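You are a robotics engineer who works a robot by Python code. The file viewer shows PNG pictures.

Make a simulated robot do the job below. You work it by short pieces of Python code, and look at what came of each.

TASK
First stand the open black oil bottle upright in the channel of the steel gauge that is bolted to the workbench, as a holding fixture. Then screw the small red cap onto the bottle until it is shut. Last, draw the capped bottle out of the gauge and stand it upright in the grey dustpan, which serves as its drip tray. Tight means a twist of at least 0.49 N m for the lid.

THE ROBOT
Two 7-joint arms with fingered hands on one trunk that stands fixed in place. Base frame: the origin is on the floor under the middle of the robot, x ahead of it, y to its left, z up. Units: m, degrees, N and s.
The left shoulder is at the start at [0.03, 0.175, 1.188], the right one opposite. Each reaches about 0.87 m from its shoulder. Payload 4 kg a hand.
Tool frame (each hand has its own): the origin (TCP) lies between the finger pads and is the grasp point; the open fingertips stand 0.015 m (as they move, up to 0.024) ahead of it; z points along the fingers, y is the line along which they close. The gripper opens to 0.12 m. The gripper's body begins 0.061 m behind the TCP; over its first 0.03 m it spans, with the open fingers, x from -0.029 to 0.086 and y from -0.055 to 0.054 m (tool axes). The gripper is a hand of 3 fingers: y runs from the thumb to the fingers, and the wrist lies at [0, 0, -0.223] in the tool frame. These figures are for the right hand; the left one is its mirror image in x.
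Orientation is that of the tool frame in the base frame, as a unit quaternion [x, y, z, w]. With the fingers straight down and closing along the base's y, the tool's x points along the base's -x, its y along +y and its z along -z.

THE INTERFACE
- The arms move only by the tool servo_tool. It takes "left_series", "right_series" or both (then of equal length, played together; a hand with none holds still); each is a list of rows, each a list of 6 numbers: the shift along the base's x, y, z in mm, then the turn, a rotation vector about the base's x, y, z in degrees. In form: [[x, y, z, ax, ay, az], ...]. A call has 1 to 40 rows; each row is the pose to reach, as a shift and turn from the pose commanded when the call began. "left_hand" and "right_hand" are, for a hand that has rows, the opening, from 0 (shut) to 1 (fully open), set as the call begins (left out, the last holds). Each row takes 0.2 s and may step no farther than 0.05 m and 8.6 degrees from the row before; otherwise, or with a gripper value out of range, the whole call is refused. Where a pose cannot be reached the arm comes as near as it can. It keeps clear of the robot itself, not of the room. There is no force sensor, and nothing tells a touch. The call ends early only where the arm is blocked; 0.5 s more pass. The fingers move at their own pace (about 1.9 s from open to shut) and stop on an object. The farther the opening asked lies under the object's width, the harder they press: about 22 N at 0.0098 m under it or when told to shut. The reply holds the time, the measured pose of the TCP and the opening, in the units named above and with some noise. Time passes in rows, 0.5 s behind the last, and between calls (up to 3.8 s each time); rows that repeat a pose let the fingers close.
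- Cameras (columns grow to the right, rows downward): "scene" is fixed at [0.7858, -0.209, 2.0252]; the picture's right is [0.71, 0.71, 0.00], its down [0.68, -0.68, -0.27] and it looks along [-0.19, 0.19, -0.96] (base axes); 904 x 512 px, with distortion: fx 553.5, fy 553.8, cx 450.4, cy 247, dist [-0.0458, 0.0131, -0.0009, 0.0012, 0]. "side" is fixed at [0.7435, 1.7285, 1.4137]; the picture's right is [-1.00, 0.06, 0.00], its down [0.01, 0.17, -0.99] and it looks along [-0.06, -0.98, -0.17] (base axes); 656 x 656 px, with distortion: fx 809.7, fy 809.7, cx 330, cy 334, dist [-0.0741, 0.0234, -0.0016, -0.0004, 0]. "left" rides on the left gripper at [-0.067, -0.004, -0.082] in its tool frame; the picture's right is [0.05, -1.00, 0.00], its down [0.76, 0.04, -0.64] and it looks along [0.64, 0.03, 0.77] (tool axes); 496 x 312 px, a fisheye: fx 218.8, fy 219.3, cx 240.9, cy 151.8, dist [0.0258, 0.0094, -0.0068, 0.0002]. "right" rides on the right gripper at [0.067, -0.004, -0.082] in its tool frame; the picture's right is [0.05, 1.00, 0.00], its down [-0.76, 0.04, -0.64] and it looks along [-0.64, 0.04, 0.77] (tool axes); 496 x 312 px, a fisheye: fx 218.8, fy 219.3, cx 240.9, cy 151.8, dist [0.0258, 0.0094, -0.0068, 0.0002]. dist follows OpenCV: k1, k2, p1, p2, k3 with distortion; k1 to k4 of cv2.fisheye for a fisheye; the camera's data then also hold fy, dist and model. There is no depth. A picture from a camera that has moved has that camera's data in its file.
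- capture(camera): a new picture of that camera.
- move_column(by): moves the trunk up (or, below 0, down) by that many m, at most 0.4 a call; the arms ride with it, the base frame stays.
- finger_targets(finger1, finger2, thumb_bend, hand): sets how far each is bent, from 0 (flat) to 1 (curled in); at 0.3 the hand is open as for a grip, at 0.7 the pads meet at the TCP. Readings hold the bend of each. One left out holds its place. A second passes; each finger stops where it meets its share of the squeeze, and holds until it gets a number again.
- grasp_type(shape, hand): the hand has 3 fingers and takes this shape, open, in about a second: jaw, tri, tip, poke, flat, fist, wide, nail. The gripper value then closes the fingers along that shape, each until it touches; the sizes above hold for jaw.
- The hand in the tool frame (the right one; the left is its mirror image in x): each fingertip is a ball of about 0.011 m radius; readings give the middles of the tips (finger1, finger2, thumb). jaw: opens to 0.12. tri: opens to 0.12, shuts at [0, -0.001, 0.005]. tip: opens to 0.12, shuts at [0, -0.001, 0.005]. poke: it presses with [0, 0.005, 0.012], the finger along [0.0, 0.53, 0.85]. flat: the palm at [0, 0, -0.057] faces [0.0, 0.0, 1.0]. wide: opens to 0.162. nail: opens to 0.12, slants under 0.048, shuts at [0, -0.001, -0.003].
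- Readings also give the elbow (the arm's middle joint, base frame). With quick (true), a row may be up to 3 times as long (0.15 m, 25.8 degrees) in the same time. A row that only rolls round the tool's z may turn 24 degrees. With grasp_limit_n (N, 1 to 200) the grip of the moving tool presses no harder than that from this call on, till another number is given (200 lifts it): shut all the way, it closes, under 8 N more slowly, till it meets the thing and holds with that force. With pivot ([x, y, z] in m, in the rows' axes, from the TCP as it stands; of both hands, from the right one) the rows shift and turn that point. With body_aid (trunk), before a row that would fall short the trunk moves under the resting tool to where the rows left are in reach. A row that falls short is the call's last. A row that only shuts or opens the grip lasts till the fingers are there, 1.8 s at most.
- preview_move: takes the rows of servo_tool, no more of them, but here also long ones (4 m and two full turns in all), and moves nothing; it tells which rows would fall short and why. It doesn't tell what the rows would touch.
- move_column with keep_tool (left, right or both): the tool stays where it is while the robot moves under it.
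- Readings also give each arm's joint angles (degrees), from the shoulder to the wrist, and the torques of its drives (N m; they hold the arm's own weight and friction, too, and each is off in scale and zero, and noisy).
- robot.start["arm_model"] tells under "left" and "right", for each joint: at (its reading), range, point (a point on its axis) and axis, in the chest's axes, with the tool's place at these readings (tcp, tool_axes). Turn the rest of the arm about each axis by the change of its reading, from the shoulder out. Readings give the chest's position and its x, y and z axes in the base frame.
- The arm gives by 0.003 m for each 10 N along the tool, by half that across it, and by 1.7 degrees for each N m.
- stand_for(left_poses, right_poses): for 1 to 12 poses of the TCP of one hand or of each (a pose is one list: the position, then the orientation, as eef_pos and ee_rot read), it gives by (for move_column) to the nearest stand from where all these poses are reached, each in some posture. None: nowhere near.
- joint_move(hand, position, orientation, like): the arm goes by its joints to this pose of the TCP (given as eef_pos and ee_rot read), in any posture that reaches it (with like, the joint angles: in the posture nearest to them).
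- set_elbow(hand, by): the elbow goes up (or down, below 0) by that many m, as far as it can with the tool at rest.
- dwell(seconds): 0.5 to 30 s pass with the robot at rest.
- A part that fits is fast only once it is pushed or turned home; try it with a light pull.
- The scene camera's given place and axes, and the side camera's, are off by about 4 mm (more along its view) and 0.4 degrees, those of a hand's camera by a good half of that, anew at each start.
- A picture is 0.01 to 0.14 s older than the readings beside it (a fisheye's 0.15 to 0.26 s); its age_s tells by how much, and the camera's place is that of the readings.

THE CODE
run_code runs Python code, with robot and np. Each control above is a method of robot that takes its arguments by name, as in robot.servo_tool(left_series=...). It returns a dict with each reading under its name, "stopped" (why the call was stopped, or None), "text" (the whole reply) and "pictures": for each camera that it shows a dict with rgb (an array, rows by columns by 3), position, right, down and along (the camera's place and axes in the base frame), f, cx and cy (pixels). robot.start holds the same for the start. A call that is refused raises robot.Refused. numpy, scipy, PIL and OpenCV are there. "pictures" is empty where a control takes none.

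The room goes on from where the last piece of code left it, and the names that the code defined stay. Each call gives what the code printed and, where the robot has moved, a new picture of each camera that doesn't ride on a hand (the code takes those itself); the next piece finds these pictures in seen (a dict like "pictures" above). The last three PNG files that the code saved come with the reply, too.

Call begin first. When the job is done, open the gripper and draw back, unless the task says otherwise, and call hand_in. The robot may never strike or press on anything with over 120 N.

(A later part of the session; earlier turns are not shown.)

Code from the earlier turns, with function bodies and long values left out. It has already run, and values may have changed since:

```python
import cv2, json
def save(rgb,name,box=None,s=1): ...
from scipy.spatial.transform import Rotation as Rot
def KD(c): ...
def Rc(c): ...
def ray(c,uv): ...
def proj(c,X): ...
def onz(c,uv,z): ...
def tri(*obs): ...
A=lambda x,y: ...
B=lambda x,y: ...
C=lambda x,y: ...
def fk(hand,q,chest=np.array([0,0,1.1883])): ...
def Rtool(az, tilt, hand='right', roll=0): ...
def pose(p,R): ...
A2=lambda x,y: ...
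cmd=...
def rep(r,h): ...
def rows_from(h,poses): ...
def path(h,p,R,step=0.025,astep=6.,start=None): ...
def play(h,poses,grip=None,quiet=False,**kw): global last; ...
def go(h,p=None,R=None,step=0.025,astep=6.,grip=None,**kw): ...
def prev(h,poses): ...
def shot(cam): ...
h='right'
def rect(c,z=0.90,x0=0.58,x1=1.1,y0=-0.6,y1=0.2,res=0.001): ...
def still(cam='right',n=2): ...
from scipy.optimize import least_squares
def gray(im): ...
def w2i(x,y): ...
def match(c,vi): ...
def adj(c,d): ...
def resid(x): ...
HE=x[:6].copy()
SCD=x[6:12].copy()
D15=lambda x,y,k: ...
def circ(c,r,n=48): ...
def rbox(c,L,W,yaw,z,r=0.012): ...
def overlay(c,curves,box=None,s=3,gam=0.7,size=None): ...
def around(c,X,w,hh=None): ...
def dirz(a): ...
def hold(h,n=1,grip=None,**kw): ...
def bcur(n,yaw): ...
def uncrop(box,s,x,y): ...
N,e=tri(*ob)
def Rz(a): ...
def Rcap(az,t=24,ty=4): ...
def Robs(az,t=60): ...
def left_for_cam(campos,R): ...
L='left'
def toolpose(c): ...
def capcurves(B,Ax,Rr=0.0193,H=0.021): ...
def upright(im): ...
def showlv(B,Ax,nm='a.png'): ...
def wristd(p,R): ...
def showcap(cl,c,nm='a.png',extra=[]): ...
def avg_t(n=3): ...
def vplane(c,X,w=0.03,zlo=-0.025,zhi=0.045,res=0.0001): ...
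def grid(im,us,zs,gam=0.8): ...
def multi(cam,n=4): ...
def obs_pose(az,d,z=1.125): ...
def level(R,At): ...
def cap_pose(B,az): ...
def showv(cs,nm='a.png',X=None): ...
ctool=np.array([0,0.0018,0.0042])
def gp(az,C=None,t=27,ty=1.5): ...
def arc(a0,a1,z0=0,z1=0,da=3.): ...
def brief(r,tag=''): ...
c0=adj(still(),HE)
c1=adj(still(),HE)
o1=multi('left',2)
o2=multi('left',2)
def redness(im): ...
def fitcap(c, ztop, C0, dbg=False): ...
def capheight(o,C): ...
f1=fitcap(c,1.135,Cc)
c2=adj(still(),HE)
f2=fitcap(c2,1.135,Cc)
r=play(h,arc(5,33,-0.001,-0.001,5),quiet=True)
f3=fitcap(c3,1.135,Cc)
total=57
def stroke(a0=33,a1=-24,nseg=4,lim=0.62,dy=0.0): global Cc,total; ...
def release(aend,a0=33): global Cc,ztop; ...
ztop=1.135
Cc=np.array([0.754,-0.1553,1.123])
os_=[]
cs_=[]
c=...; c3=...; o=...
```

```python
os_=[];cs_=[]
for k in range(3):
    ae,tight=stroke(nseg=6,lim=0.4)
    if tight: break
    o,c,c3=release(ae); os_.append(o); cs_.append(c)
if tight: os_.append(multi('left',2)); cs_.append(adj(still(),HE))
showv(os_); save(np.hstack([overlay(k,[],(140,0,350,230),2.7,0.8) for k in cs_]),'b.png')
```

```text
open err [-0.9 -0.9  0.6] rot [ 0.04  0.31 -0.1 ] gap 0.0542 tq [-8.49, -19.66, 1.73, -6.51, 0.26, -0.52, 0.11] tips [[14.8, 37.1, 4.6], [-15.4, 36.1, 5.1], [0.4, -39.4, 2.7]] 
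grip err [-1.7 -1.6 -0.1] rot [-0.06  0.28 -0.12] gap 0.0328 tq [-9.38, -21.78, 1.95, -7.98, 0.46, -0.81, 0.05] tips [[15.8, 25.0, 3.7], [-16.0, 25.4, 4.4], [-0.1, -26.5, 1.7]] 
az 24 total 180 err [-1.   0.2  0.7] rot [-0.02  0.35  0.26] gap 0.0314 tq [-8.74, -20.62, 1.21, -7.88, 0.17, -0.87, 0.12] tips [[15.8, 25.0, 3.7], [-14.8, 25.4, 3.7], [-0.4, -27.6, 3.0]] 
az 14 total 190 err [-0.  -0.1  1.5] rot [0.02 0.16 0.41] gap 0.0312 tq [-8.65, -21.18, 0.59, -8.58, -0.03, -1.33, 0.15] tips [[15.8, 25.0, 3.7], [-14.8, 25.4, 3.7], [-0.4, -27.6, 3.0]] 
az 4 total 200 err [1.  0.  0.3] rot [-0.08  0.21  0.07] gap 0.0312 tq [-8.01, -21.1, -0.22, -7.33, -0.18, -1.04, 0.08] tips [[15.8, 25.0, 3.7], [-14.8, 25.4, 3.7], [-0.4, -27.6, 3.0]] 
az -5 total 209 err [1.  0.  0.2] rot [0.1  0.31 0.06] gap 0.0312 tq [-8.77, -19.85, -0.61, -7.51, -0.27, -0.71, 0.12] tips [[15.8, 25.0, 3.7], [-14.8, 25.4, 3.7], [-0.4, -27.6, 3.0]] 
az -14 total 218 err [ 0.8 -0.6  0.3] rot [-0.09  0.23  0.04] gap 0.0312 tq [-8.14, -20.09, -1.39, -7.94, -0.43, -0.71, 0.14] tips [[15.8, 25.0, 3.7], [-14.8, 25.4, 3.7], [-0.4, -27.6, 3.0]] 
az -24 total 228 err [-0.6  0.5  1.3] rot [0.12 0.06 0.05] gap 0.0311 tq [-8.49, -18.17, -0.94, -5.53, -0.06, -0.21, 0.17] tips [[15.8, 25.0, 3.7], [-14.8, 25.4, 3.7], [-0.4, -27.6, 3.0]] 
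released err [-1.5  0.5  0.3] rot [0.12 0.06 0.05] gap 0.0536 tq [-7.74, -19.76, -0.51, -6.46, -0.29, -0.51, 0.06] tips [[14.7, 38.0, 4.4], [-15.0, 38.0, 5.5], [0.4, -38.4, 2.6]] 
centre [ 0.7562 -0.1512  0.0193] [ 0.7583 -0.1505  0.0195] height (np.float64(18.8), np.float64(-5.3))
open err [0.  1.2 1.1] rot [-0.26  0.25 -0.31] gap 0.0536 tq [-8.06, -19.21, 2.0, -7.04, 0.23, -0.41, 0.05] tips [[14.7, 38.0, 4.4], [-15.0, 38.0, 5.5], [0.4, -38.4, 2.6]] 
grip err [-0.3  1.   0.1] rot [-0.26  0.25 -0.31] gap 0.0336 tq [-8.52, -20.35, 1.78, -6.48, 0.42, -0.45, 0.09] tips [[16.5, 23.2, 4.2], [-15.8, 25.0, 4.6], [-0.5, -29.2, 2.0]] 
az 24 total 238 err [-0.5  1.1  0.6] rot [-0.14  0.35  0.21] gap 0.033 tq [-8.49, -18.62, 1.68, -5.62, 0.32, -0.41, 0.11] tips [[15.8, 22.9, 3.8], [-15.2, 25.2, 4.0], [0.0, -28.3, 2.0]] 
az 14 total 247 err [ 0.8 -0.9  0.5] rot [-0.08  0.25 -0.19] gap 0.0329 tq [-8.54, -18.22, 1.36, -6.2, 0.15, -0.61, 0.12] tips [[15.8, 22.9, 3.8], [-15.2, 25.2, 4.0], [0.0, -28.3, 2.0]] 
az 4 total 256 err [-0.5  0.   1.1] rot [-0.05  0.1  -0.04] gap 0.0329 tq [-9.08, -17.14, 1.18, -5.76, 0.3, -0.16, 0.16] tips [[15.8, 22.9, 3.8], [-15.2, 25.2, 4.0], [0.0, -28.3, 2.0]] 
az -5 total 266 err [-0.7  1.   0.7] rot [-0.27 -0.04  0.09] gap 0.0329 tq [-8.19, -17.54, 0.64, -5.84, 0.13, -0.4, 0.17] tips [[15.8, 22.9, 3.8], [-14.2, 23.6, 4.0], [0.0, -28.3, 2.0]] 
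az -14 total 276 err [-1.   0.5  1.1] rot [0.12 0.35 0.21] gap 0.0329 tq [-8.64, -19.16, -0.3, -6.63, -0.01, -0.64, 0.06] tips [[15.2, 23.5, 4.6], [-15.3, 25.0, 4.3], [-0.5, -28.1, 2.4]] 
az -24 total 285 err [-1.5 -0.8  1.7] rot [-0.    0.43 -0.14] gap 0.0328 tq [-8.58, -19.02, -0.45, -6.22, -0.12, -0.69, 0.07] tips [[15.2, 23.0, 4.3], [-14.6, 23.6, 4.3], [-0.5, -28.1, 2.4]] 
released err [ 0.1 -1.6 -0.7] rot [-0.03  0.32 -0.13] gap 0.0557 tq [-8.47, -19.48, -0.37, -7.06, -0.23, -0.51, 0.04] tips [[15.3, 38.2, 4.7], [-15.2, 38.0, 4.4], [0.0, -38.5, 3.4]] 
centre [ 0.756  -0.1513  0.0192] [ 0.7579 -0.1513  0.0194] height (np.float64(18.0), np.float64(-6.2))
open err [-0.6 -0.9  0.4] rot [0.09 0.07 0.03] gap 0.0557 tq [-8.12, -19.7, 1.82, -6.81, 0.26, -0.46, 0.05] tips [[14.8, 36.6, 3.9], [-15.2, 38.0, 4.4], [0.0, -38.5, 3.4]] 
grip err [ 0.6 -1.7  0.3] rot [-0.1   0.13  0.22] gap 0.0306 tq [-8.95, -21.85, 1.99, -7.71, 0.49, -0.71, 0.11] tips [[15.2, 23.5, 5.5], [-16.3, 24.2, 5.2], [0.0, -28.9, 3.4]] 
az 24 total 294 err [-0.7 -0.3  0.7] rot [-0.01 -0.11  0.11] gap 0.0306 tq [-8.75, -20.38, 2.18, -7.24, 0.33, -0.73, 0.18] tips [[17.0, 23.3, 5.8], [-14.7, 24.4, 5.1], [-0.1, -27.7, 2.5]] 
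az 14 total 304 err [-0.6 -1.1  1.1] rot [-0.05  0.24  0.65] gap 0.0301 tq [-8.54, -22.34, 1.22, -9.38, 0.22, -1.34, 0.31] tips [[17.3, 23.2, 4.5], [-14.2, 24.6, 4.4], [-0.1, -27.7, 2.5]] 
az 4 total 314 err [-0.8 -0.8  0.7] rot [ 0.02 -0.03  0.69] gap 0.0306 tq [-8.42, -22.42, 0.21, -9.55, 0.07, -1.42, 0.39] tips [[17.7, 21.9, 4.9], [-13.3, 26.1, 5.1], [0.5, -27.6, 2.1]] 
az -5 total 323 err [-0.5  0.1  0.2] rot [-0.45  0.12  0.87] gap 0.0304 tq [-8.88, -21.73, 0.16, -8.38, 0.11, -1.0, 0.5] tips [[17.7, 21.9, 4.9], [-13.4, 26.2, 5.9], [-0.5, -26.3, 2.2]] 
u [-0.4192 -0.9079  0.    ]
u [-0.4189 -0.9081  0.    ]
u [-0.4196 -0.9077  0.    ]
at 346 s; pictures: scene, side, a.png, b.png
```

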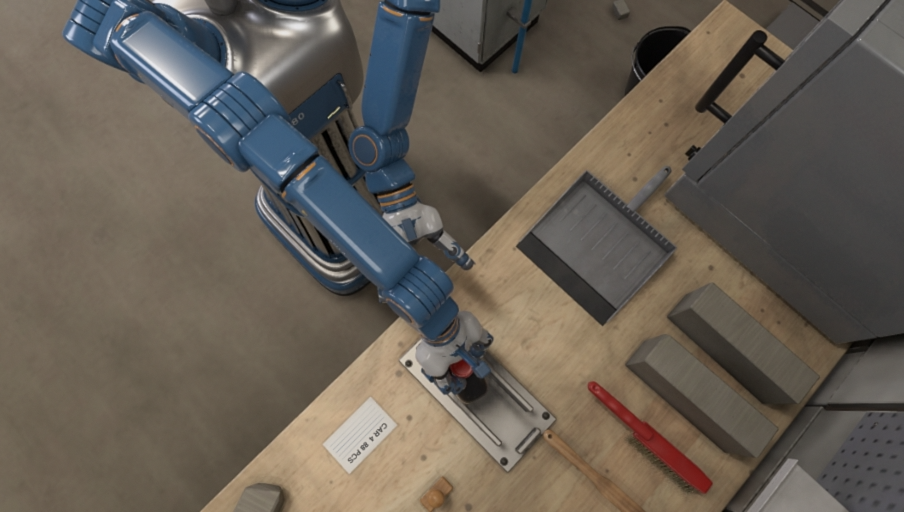

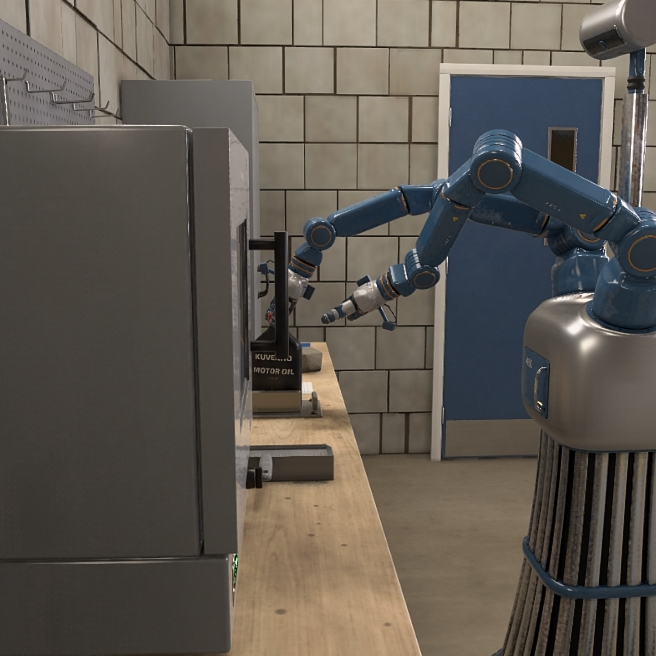

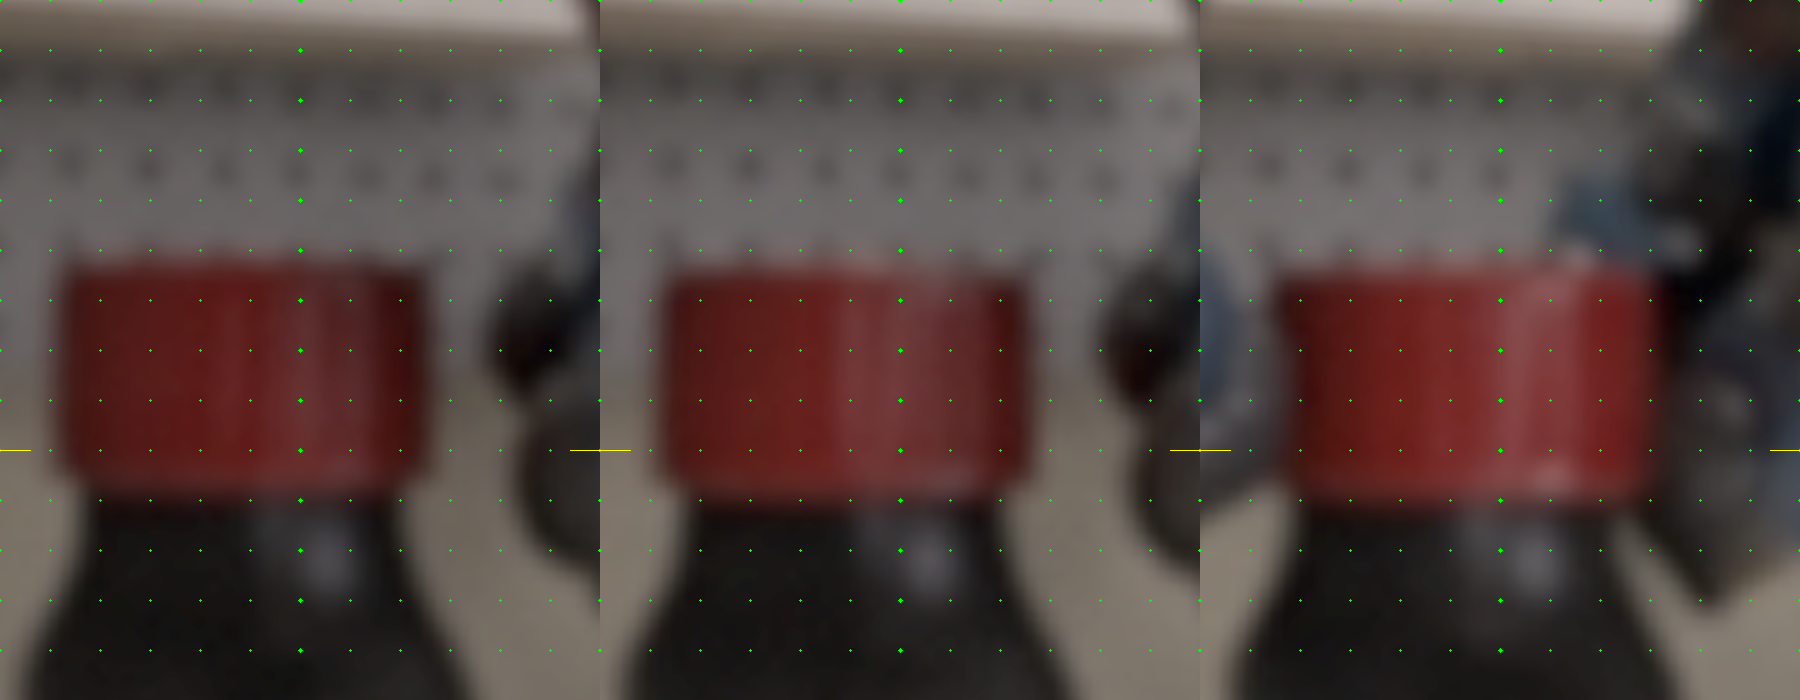

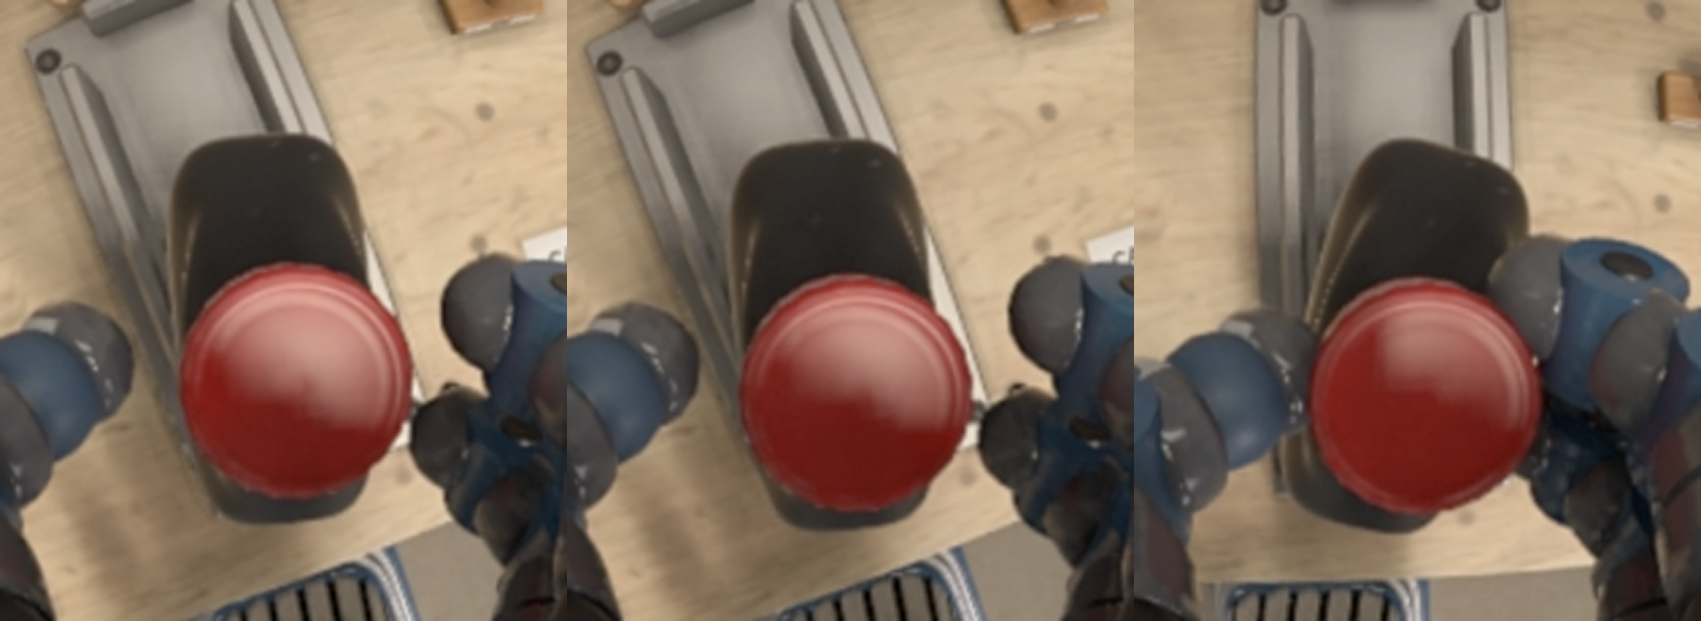

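```python
t,r=avg_t(4); print('now',t)
az=ae
while az>-24:
    a1=max(az-4,-24)
    r=play(h,arc(az,a1,-0.0014,-0.0015,2),quiet=True); total+=az-a1; az=a1; brief(r,f'az {az:.0f}')
    t,r=avg_t(3); print('   avg',t,'Mz~',round((t[6]-0.05)/np.cos(np.radians(27)),2))
    if t[6]>0.70: break
o=multi('left',2); c=adj(still(),HE)
showv([o]); save(overlay(c,[],(140,0,350,230),3,0.8),'b.png')
```

```text
now [ -8.6075 -20.1025   0.115   -7.1      0.255   -0.48     0.5675]
az -9 err [-0.  -0.5  0.9] rot [-0.28 -0.09  1.15] gap 0.0299 tq [-8.2, -18.19, 0.09, -5.47, 0.36, 0.03, 0.63] tips [[17.0, 21.0, 4.4], [-15.8, 25.5, 4.8], [-0.5, -26.3, 2.2]] 
   avg [ -7.7033 -18.2733   0.1633  -5.6933   0.2933   0.0133   0.5933] Mz~ 0.61
az -13 err [ 0.2 -0.2  0.8] rot [-0.11  0.35  1.15] gap 0.0304 tq [-8.34, -18.63, -0.59, -5.95, 0.2, -0.1, 0.68] tips [[17.0, 21.0, 4.4], [-13.7, 26.8, 4.8], [-0.5, -26.3, 2.2]] 
   avg [ -7.9567 -18.7867  -0.1233  -6.1867   0.3     -0.0633   0.6767] Mz~ 0.7
az -17 err [-1.1 -0.6  2.3] rot [-0.03  0.15  0.78] gap 0.0312 tq [-7.91, -17.29, -0.32, -5.72, 0.32, 0.0, 0.47] tips [[10.4, 19.2, 2.6], [-18.2, 26.2, 3.4], [-0.5, -26.3, 2.2]] 
   avg [ -8.06   -17.4133   0.0533  -5.3667   0.27    -0.0867   0.3867] Mz~ 0.38
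az -21 err [-1.1 -0.2  1.9] rot [-0.1   0.32  0.69] gap 0.0306 tq [-8.54, -18.8, -0.27, -6.57, 0.15, -0.15, 0.43] tips [[12.5, 19.5, 4.4], [-16.0, 25.5, 4.1], [-0.5, -26.3, 2.2]] 
   avg [ -8.8167 -19.1533  -0.24    -6.8333   0.1367  -0.48     0.4033] Mz~ 0.4
az -24 err [-1.3  0.   1.4] rot [-0.1  -0.34  0.62] gap 0.0305 tq [-7.84, -17.05, -0.31, -5.65, 0.16, -0.02, 0.46] tips [[15.1, 18.7, 3.8], [-12.9, 27.5, 5.1], [-0.5, -26.3, 2.2]] 
   avg [ -7.97   -17.21     0.0033  -5.27     0.2467   0.1033   0.4433] Mz~ 0.44
u [-0.4189 -0.9081  0.    ]
at 362 s; pictures: scene, side, a.png, b.png
```

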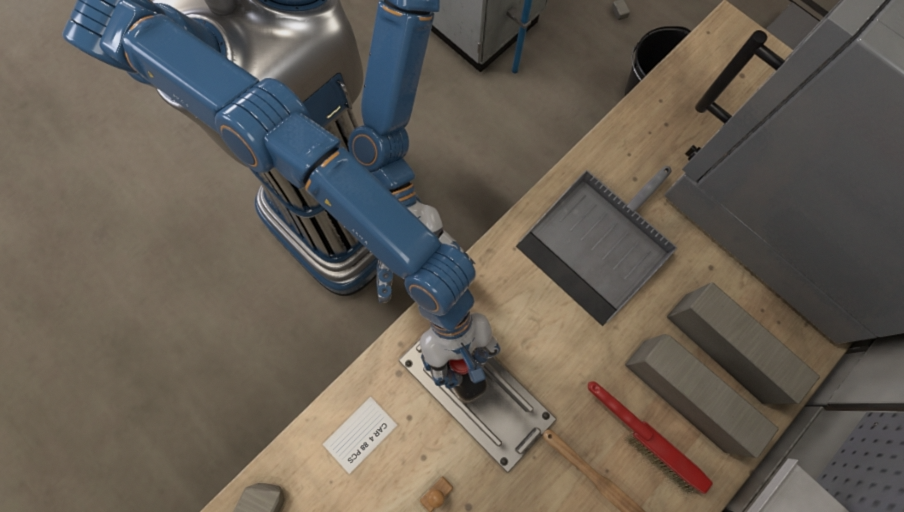

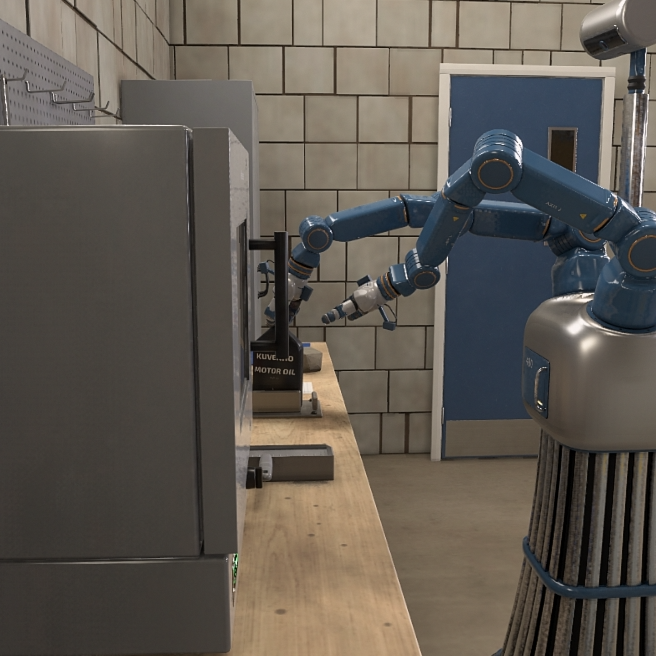

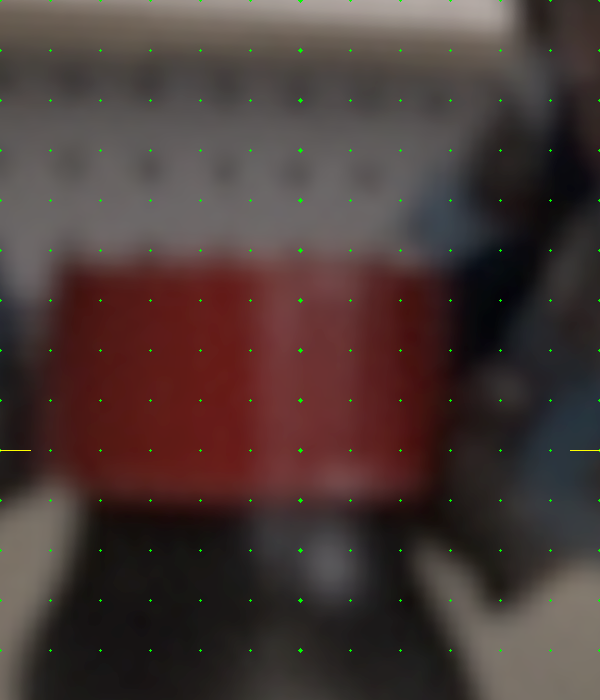

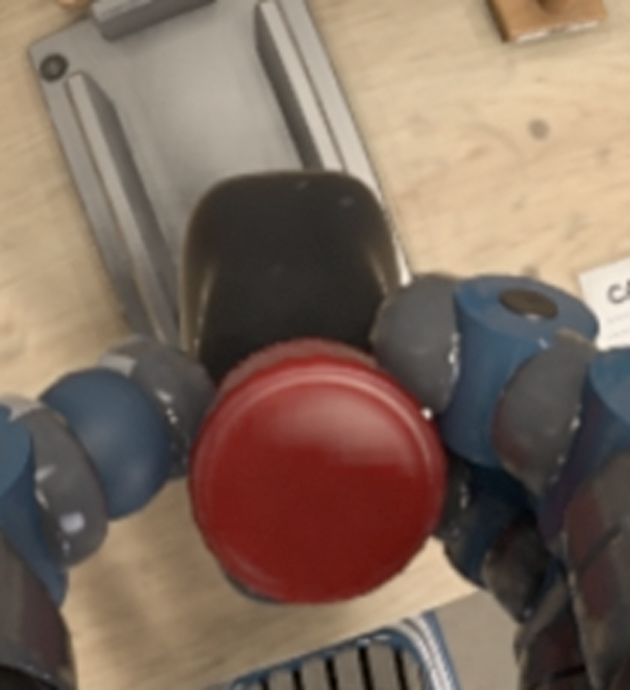

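```python
f=fitcap(c,ztop,Cc-0.006*dirz(-24)); print('cap now',f,'rest',Cc)
d=Cc[:2]-f[:2]; print(d)
p,R=cmd[h]
r=go(h,p+np.r_[0.7*d,0.001],Rz(1.0)@R,step=0.0015,quiet=True); brief(r,'eased')
r=hold(h,2,0.30,quiet=True); r=hold(h,2,0.5,quiet=True); brief(r,'released')
r=robot.dwell(seconds=1.0)
o=multi('left',2); c=adj(still(),HE); f1=fitcap(c,ztop,Cc); print(f1,capheight(o,Cc))
showv([o]); save(overlay(c,[circ([f1[0],f1[1],ztop],f1[2])],(140,0,350,230),3,0.8),'b.png')
```

```text
cap now [ 0.7506 -0.1484  0.0197] rest [ 0.7572 -0.1513  1.1204]
[ 0.0066 -0.0029]
eased err [-0.4  0.8 -1.9] rot [-0.47  0.14  0.57] gap 0.0293 tq [-8.42, -19.5, 0.15, -6.31, 0.16, -0.27, 0.39] tips [[15.1, 18.7, 3.8], [-16.1, 27.1, 5.1], [-0.5, -26.3, 2.2]] 
released err [-0.8  0.7 -1.4] rot [-0.12 -0.08 -0.05] gap 0.06 tq [-8.39, -19.66, -0.32, -6.56, -0.25, -0.46, 0.08] tips [[14.8, 41.4, 4.2], [-15.4, 39.9, 4.0], [0.3, -41.3, 3.2]] 
[ 0.7548 -0.1519  0.0192] (np.float64(17.9), np.float64(-6.4))
u [-0.4193 -0.9078  0.    ]
at 368 s; pictures: scene, side, a.png, b.png
```

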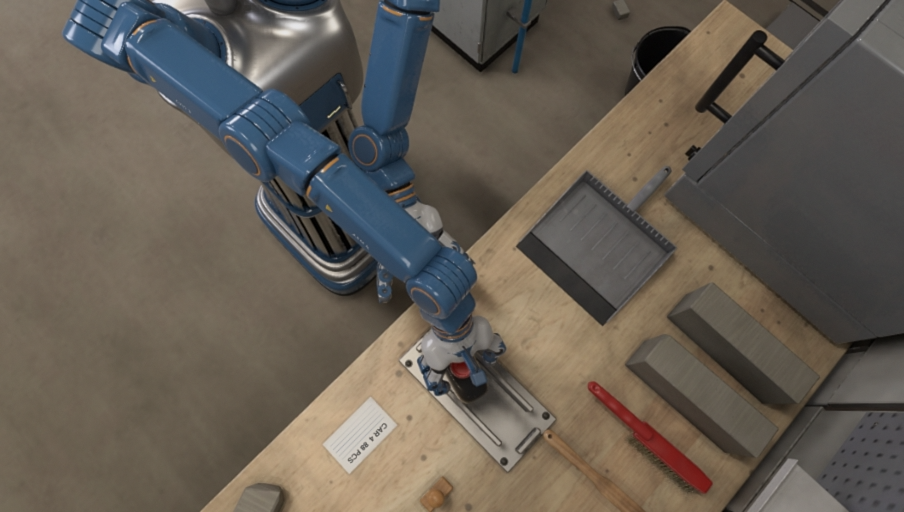

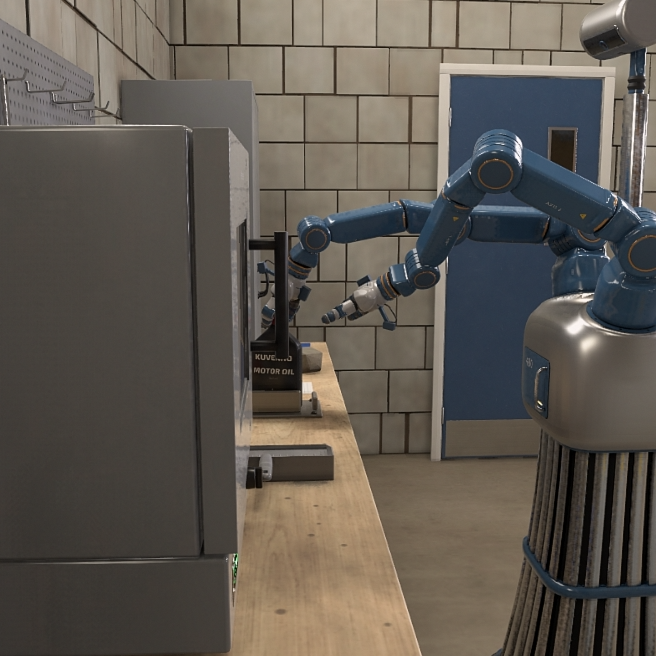

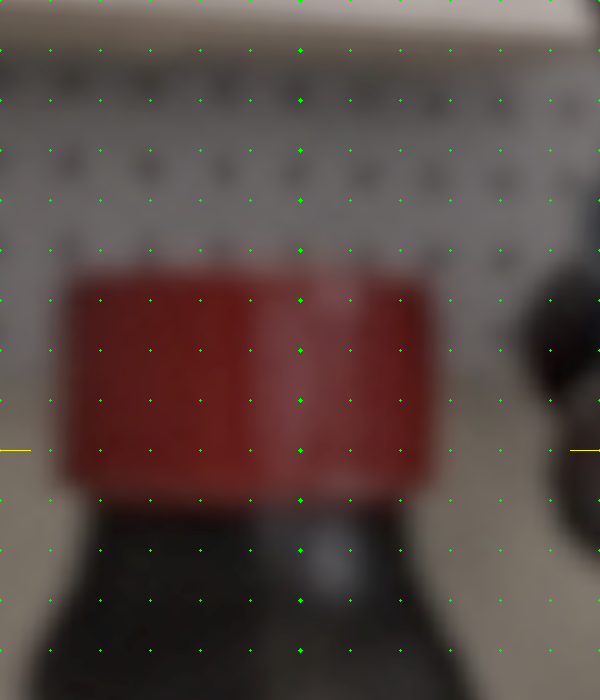

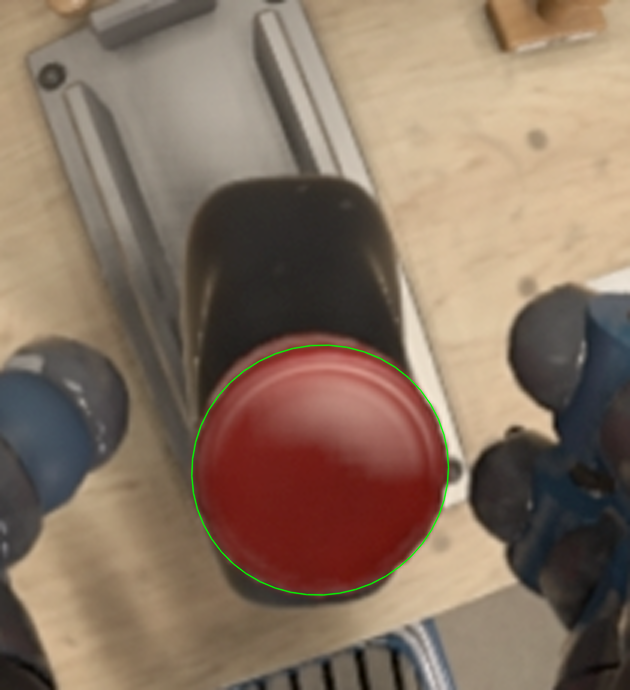

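```python
Cc=np.array([0.7555,-0.1515,1.1215])
play(h,[gp(-23)]+arc(-23,20,0,0,5),quiet=True)
c=adj(still(),HE); f3=fitcap(c,ztop,Cc); print(f3); Cc[:2]=f3[:2]
go(h,*gp(20),quiet=True)
t0,r=avg_t(5); brief(r,'zero'); print(t0)
hold(h,2,0.36,quiet=True); hold(h,6,0.0,quiet=True,grasp_limit_n=200); r=robot.dwell(seconds=1.0); brief(r,'grip')
cg=[adj(still(),HE)]
az=20
while az>-12:
    a1=az-3
    r=play(h,arc(az,a1,-0.0005,-0.0005,1.5),quiet=True); az=a1; brief(r,f'az {az:.0f}')
    t,r=avg_t(2); Mz=(t[6]-t0[6])/np.cos(np.radians(27)); print('   Mz~',round(Mz,2))
    if Mz>0.62: break
cg.append(adj(still(),HE)); t,r=avg_t(4); print('held',(t[6]-t0[6])/np.cos(np.radians(27)))
save(np.hstack([overlay(k,[],(140,0,350,230),3,0.8) for k in cg]),'b.png')
```

```text
[ 0.7563 -0.1509  0.0198]
zero err [-0.1  0.4  1.4] rot [ 0.01 -0.1   0.01] gap 0.0604 tq [-8.18, -19.8, 1.18, -6.7, 0.17, -0.57, 0.08] tips [[14.8, 41.4, 4.2], [-15.4, 39.9, 4.0], [0.3, -41.3, 3.2]] 
[ -8.19  -19.274   1.284  -6.77    0.11   -0.6     0.062]
grip err [ 0.3 -0.2  0.3] rot [-0.05 -0.23 -0.13] gap 0.031 tq [-8.03, -20.26, 1.32, -7.3, 0.05, -0.81, 0.06] tips [[16.4, 25.0, 4.6], [-15.5, 26.0, 4.4], [-0.5, -25.8, 2.8]] 
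az 17 err [ 0.1 -0.5  0.7] rot [-0.02 -0.03  0.14] gap 0.0313 tq [-7.93, -20.53, 0.49, -7.6, 0.0, -1.08, 0.2] tips [[16.0, 25.0, 4.1], [-14.2, 26.2, 3.7], [-0.6, -26.4, 3.1]] 
   Mz~ 0.08
az 14 err [-0.7 -0.5  0.4] rot [-0.07  0.    0.4 ] gap 0.0313 tq [-6.56, -19.55, 0.46, -7.53, 0.02, -0.85, 0.21] tips [[17.2, 25.0, 5.1], [-14.6, 27.7, 3.4], [-0.1, -25.9, 1.2]] 
   Mz~ 0.19
az 11 err [-0.7  0.3  0.4] rot [-0.32  0.03  0.96] gap 0.031 tq [-6.26, -19.92, 0.49, -7.14, 0.05, -0.84, 0.37] tips [[17.2, 25.0, 5.1], [-13.1, 26.6, 4.0], [-0.1, -25.9, 1.2]] 
   Mz~ 0.44
az 8 err [-1.   0.7  0.5] rot [0.03 0.31 1.45] gap 0.0304 tq [-7.46, -20.12, -0.15, -8.08, 0.14, -1.04, 0.6] tips [[17.2, 25.0, 5.1], [-13.1, 26.6, 4.0], [-0.1, -26.0, 3.3]] 
   Mz~ 0.62
held 0.6430929341644886
at 389 s; pictures: scene, side, b.png
```

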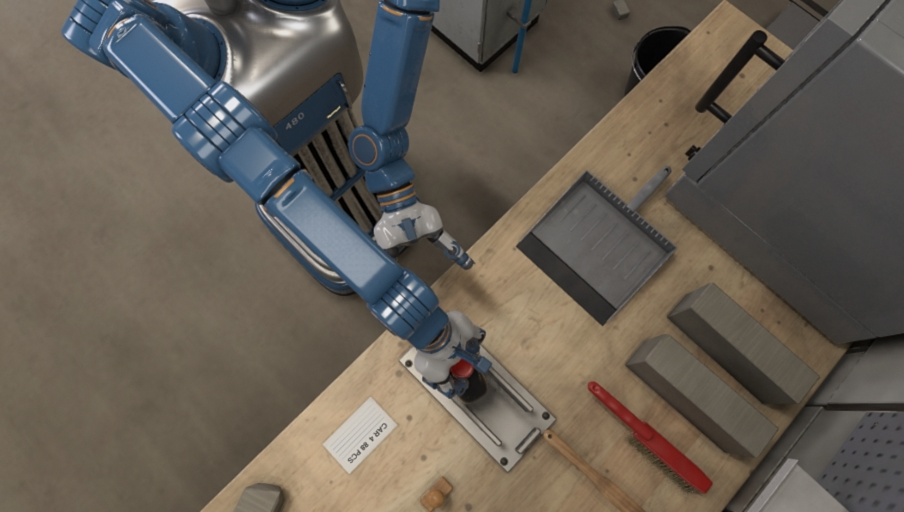

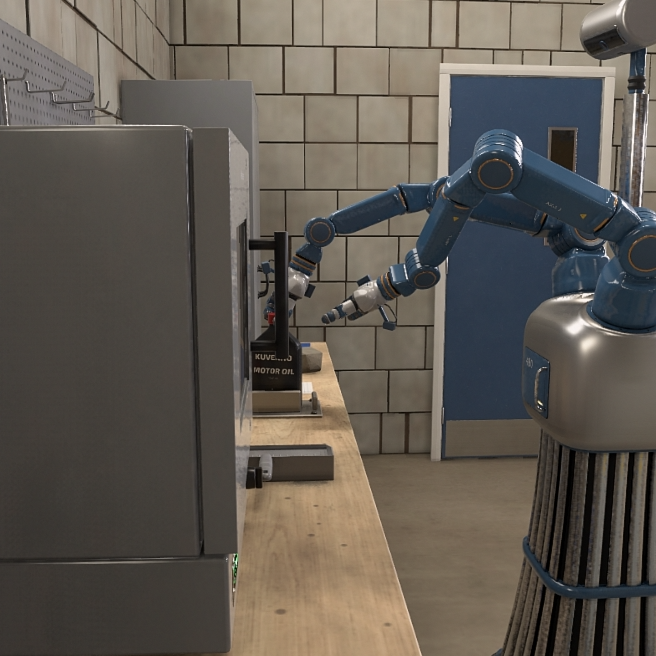

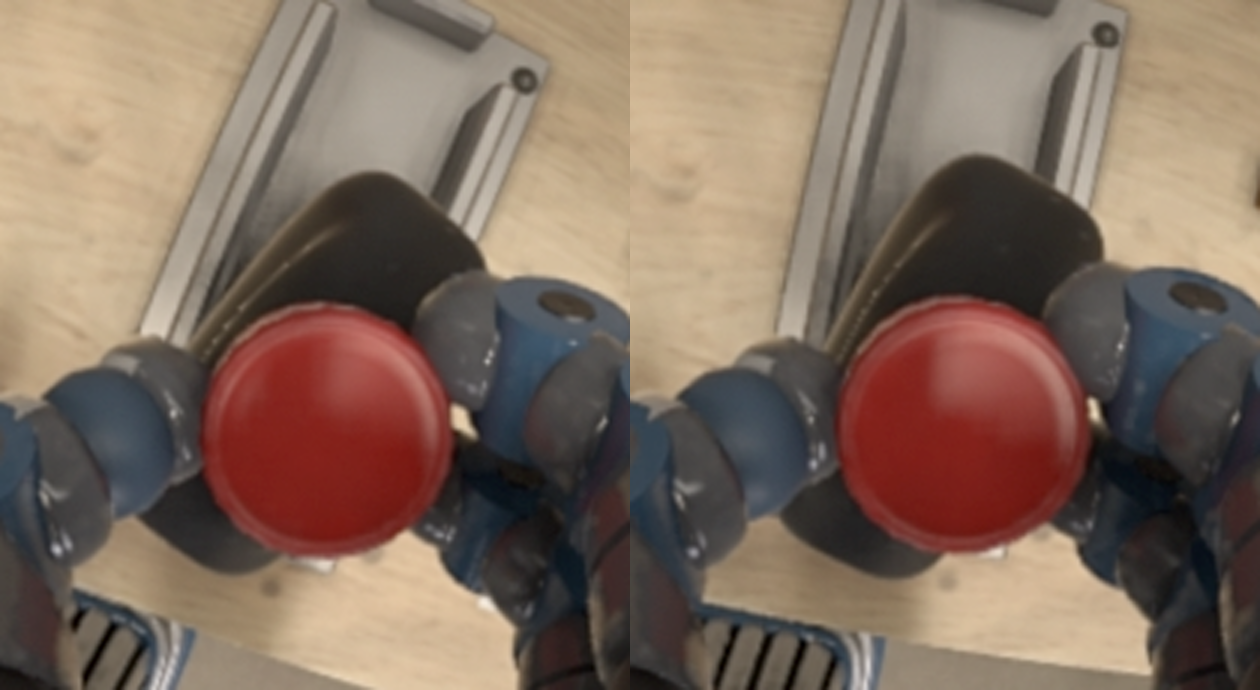

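```python
r=play(h,arc(az,az+3,-0.0005,-0.0003,1.5),quiet=True); brief(r,'unload')
hold(h,2,0.34,quiet=True); r=hold(h,2,0.55,quiet=True); brief(r,'open')
go(h,cmd[h][0]+[-0.02,0,0.055],step=0.01)
o=multi('left',2); print(capheight(o,Cc)); showv([o])
go(h,[0.665,-0.152,1.20],Rtool(0,45),step=0.015,astep=3) if False else None
ps=path(L,[0.52,0.08,1.22],Robs(-35,50)); ps+=path(L,[0.40,0.33,1.36],Robs(-35,10),start=ps[-1])
print(prev(L,ps))
r=play(L,ps); print(r['left_elbow'])
```

```text
unload err [-0.3  0.6  0.9] rot [-0.05 -0.19  0.91] gap 0.03 tq [-7.99, -18.4, 0.06, -5.85, 0.18, -0.6, 0.53] tips [[15.7, 25.1, 5.0], [-16.5, 27.1, 4.4], [0.4, -25.7, 2.9]] 
open err [-0.6  0.1  1. ] rot [ 0.02 -0.06  0.1 ] gap 0.0651 tq [-8.42, -18.94, 0.89, -6.45, 0.01, -0.6, 0.03] tips [[14.3, 43.3, 4.5], [-14.6, 43.6, 5.3], [-0.3, -45.2, 3.8]] 
t=394.1 right pos [ 0.7321 -0.1498  1.1809] err_mm [-2.  -0.4  1. ] rot_err [ 0.02 -0.06  0.1 ] gap 0.0651 q [-10.0, 60.6, -16.6, 53.3, -3.2, 40.7, 80.7] chest 1.3214 stopped None
(np.float64(18.2), np.float64(-6.4))
u [-0.4192 -0.9079  0.    ]
every row is in reach
left fingertips at the last pose, as now bent (base frame): [[0.348, 0.279, 1.353], [0.372, 0.262, 1.358], [0.442, 0.388, 1.357]]
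t=401.8 left pos [0.4004 0.3299 1.3593] err_mm [ 0.4 -0.1 -0.7] rot_err [-0.34  0.    0.03] gap 0.12 q [26.3, 0.4, 13.3, 101.2, -12.7, 67.7, -135.6] chest 1.3183 stopped None
[0.0676, 0.2991, 1.6275]
at 402 s; pictures: scene, side, a.png
```

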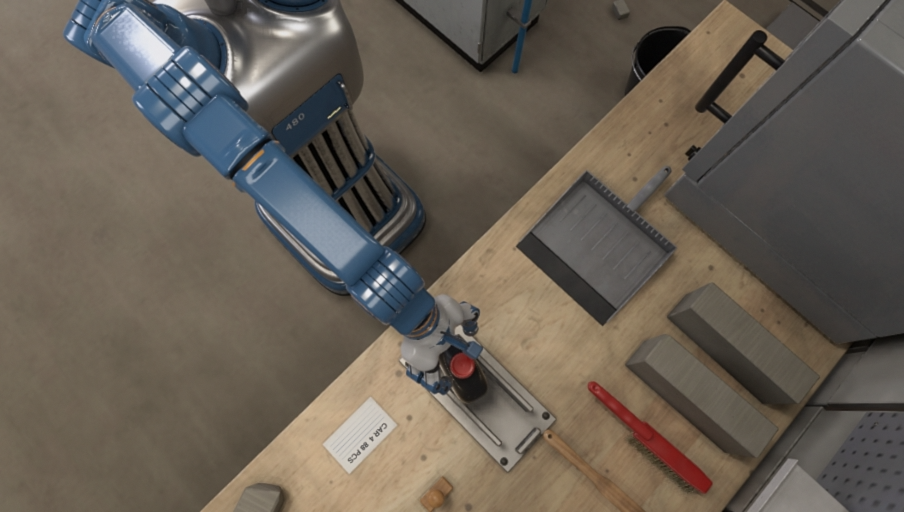

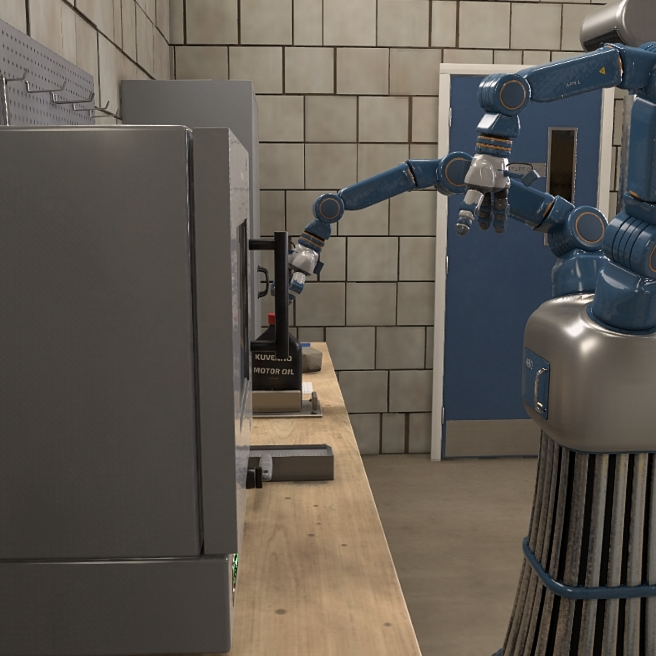

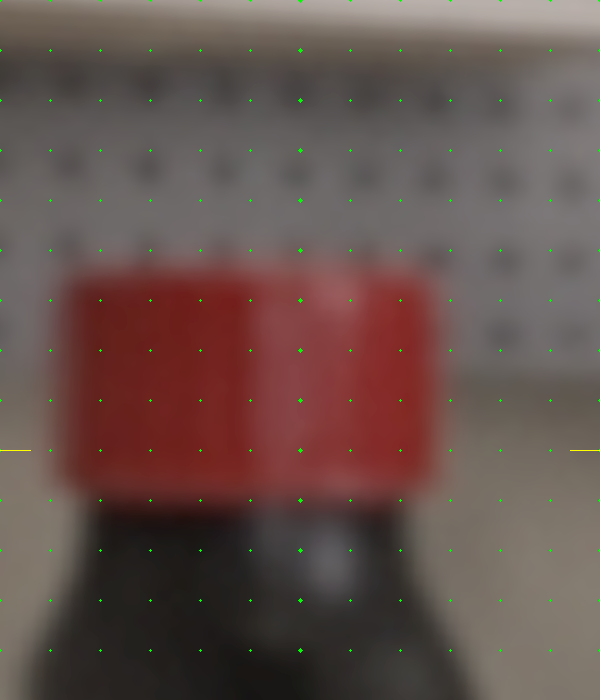

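```python
go(h,[0.645,-0.135,1.25],Rtool(-10,60),step=0.015,astep=4)
r=robot.move_column(by=-0.13)
for k in cmd: cmd[k][0]=cmd[k][0]-[0,0,0.13]
rep(r,'right');rep(r,'left'); print(r['right_elbow'])
s=adj(multi('scene',2),SCD); c=adj(still(),HE)
nb=np.array([0.7558,-0.1513,1.1176]); yaw=-19
cur=[circ(nb+[0,0,0.015],0.0193),rbox(nb,0.113,0.052,yaw,0.91),rbox(nb,0.113,0.052,yaw,1.057)]
tgt=np.array([0.758,0.24,0.902])
pan=[[[0.664,0.16,0.902],[0.893,0.16,0.902],[0.893,0.327,0.902],[0.664,0.327,0.902],[0.664,0.16,0.902]],rbox(tgt,0.113,0.052,22,0.902)]
save(np.hstack([overlay(s,cur,around(s,nb,60),6),overlay(s,pan,around(s,[0.78,0.23,0.9],90),4)]),'a.png')
save(overlay(c,cur,None,2),'b.png')
```

```text
t=404.8 right pos [ 0.6444 -0.1343  1.2508] err_mm [-0.6  0.7  0.8] rot_err [ 0.01 -0.08  0.34] gap 0.0652 q [-52.8, 53.7, -58.2, 108.7, 6.7, -17.1, 112.2] chest 1.3185 stopped None
t=407.0 right pos [ 0.6453 -0.1344  1.1218] err_mm [0.3 0.6 1.8] rot_err [ 0.01 -0.08  0.34] gap 0.0652 q [-52.9, 53.7, -58.4, 108.5, 6.3, -16.9, 112.5] chest 1.1882 stopped None
t=407.0 left pos [0.4008 0.3305 1.2312] err_mm [0.8 0.5 1.2] rot_err [-0.23 -0.03  0.04] gap 0.12 q [25.1, 0.5, 12.3, 101.1, -12.8, 67.7, -135.5] chest 1.1882 stopped None
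[0.2238, -0.0459, 1.4299]
at 408 s; pictures: scene, side, a.png, b.png
```

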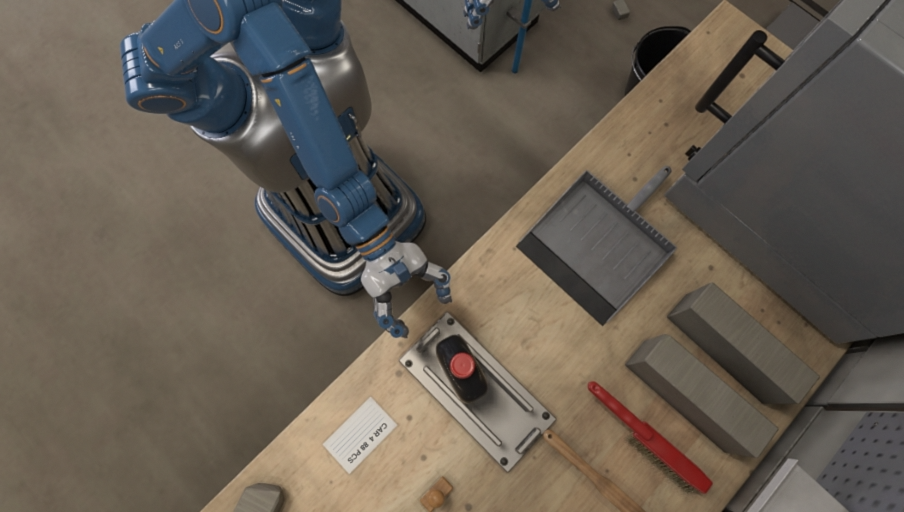

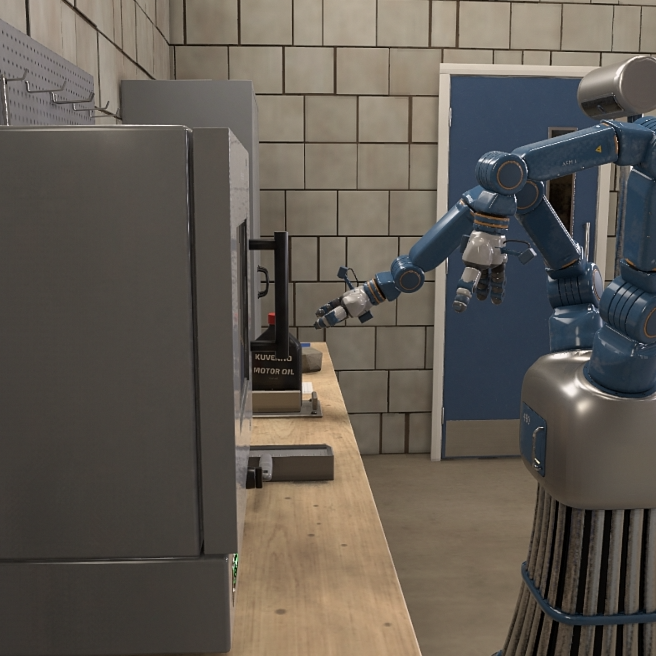

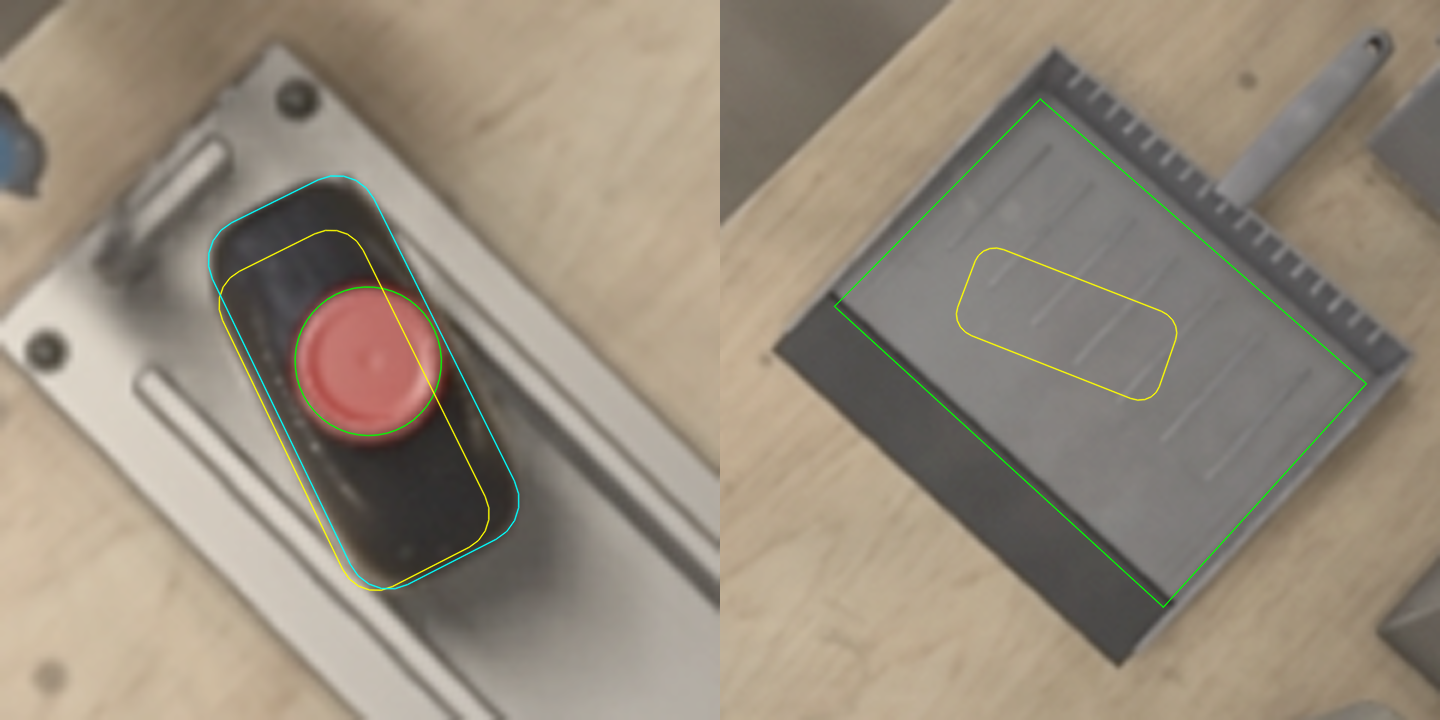

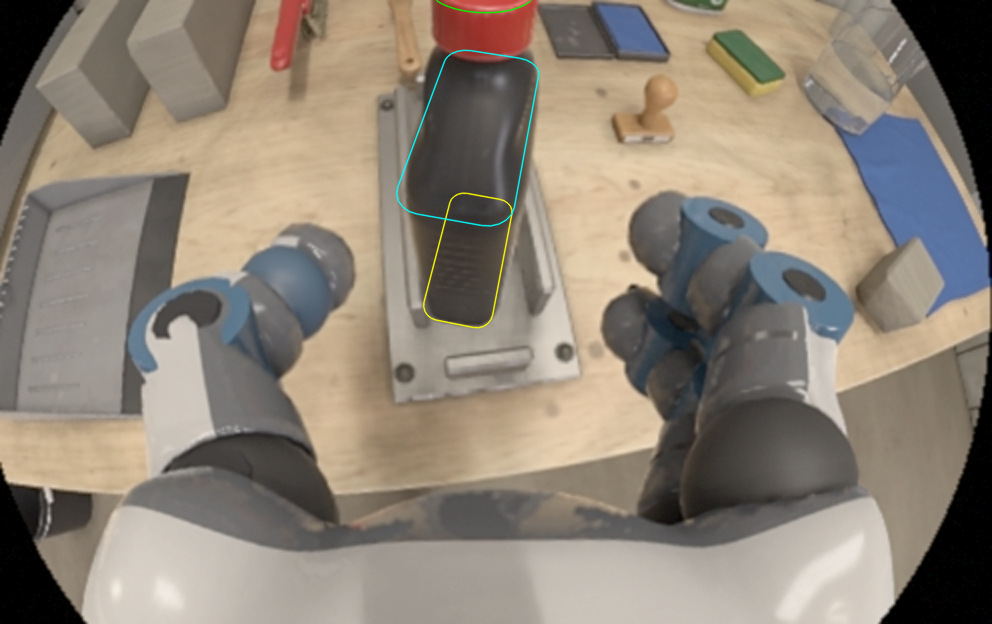

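```python
yaw=-18; nb=np.array([0.756,-0.152,1.1176])
Rg=Rtool(yaw,70); gb=np.array([nb[0],nb[1],1.023])-0.012*dirz(yaw); pre=gb-0.095*dirz(yaw)
ps=path(h,pre,Rg,step=0.015,astep=4)
Rd=Rtool(22,70); gd=np.array([tgt[0],tgt[1],1.019])-0.012*dirz(22)
p2=path(h,gb,Rg,start=ps[-1]); p3=path(h,gb+[0,0,0.08],Rtool(-8,70),start=p2[-1]); p4=path(h,gd+[0,0,0.084],Rd,start=p3[-1]); p5=path(h,gd,Rd,start=p4[-1])
print(prev(h,ps+p2+p3+p4+p5))
play(h,ps,grip=0.8)
r=go(h,gb,Rg,step=0.01); r=hold(h,2,0.55); print(r['right_joint torques'])
s=adj(shot('scene'),SCD); c=adj(still(),HE)
save(overlay(s,[],around(s,nb,60),6),'a.png'); save(overlay(c,[],None,2),'b.png')
```

```text
every row is in reach
right fingertips at the last pose, as now bent (base frame): [[0.772, 0.199, 1.032], [0.763, 0.196, 1.003], [0.733, 0.278, 1.018]]
t=410.7 right pos [ 0.6539 -0.1178  1.0235] err_mm [-0.3  1.1  0.5] rot_err [ 0.12 -0.07 -0.03] gap 0.0952 q [-54.5, 81.3, -60.0, 104.2, 33.7, -28.3, 116.3] chest 1.1881 stopped None
t=413.5 right pos [ 0.7446 -0.1469  1.023 ] err_mm [0.  1.4 0. ] rot_err [ 0.12 -0.07 -0.03] gap 0.0952 q [-41.4, 85.2, -63.1, 81.8, 33.9, -18.3, 112.8] chest 1.1899 stopped None
t=415.2 right pos [ 0.7443 -0.1465  1.0232] err_mm [-0.3  1.8  0.2] rot_err [ 0.12 -0.07 -0.03] gap 0.0653 q [-41.4, 85.2, -63.1, 81.9, 33.9, -18.3, 112.8] chest 1.1899 stopped None
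[-7.47, -16.66, -5.39, -3.72, 0.14, -1.2, 0.03]
at 416 s; pictures: scene, side, a.png, b.png
```

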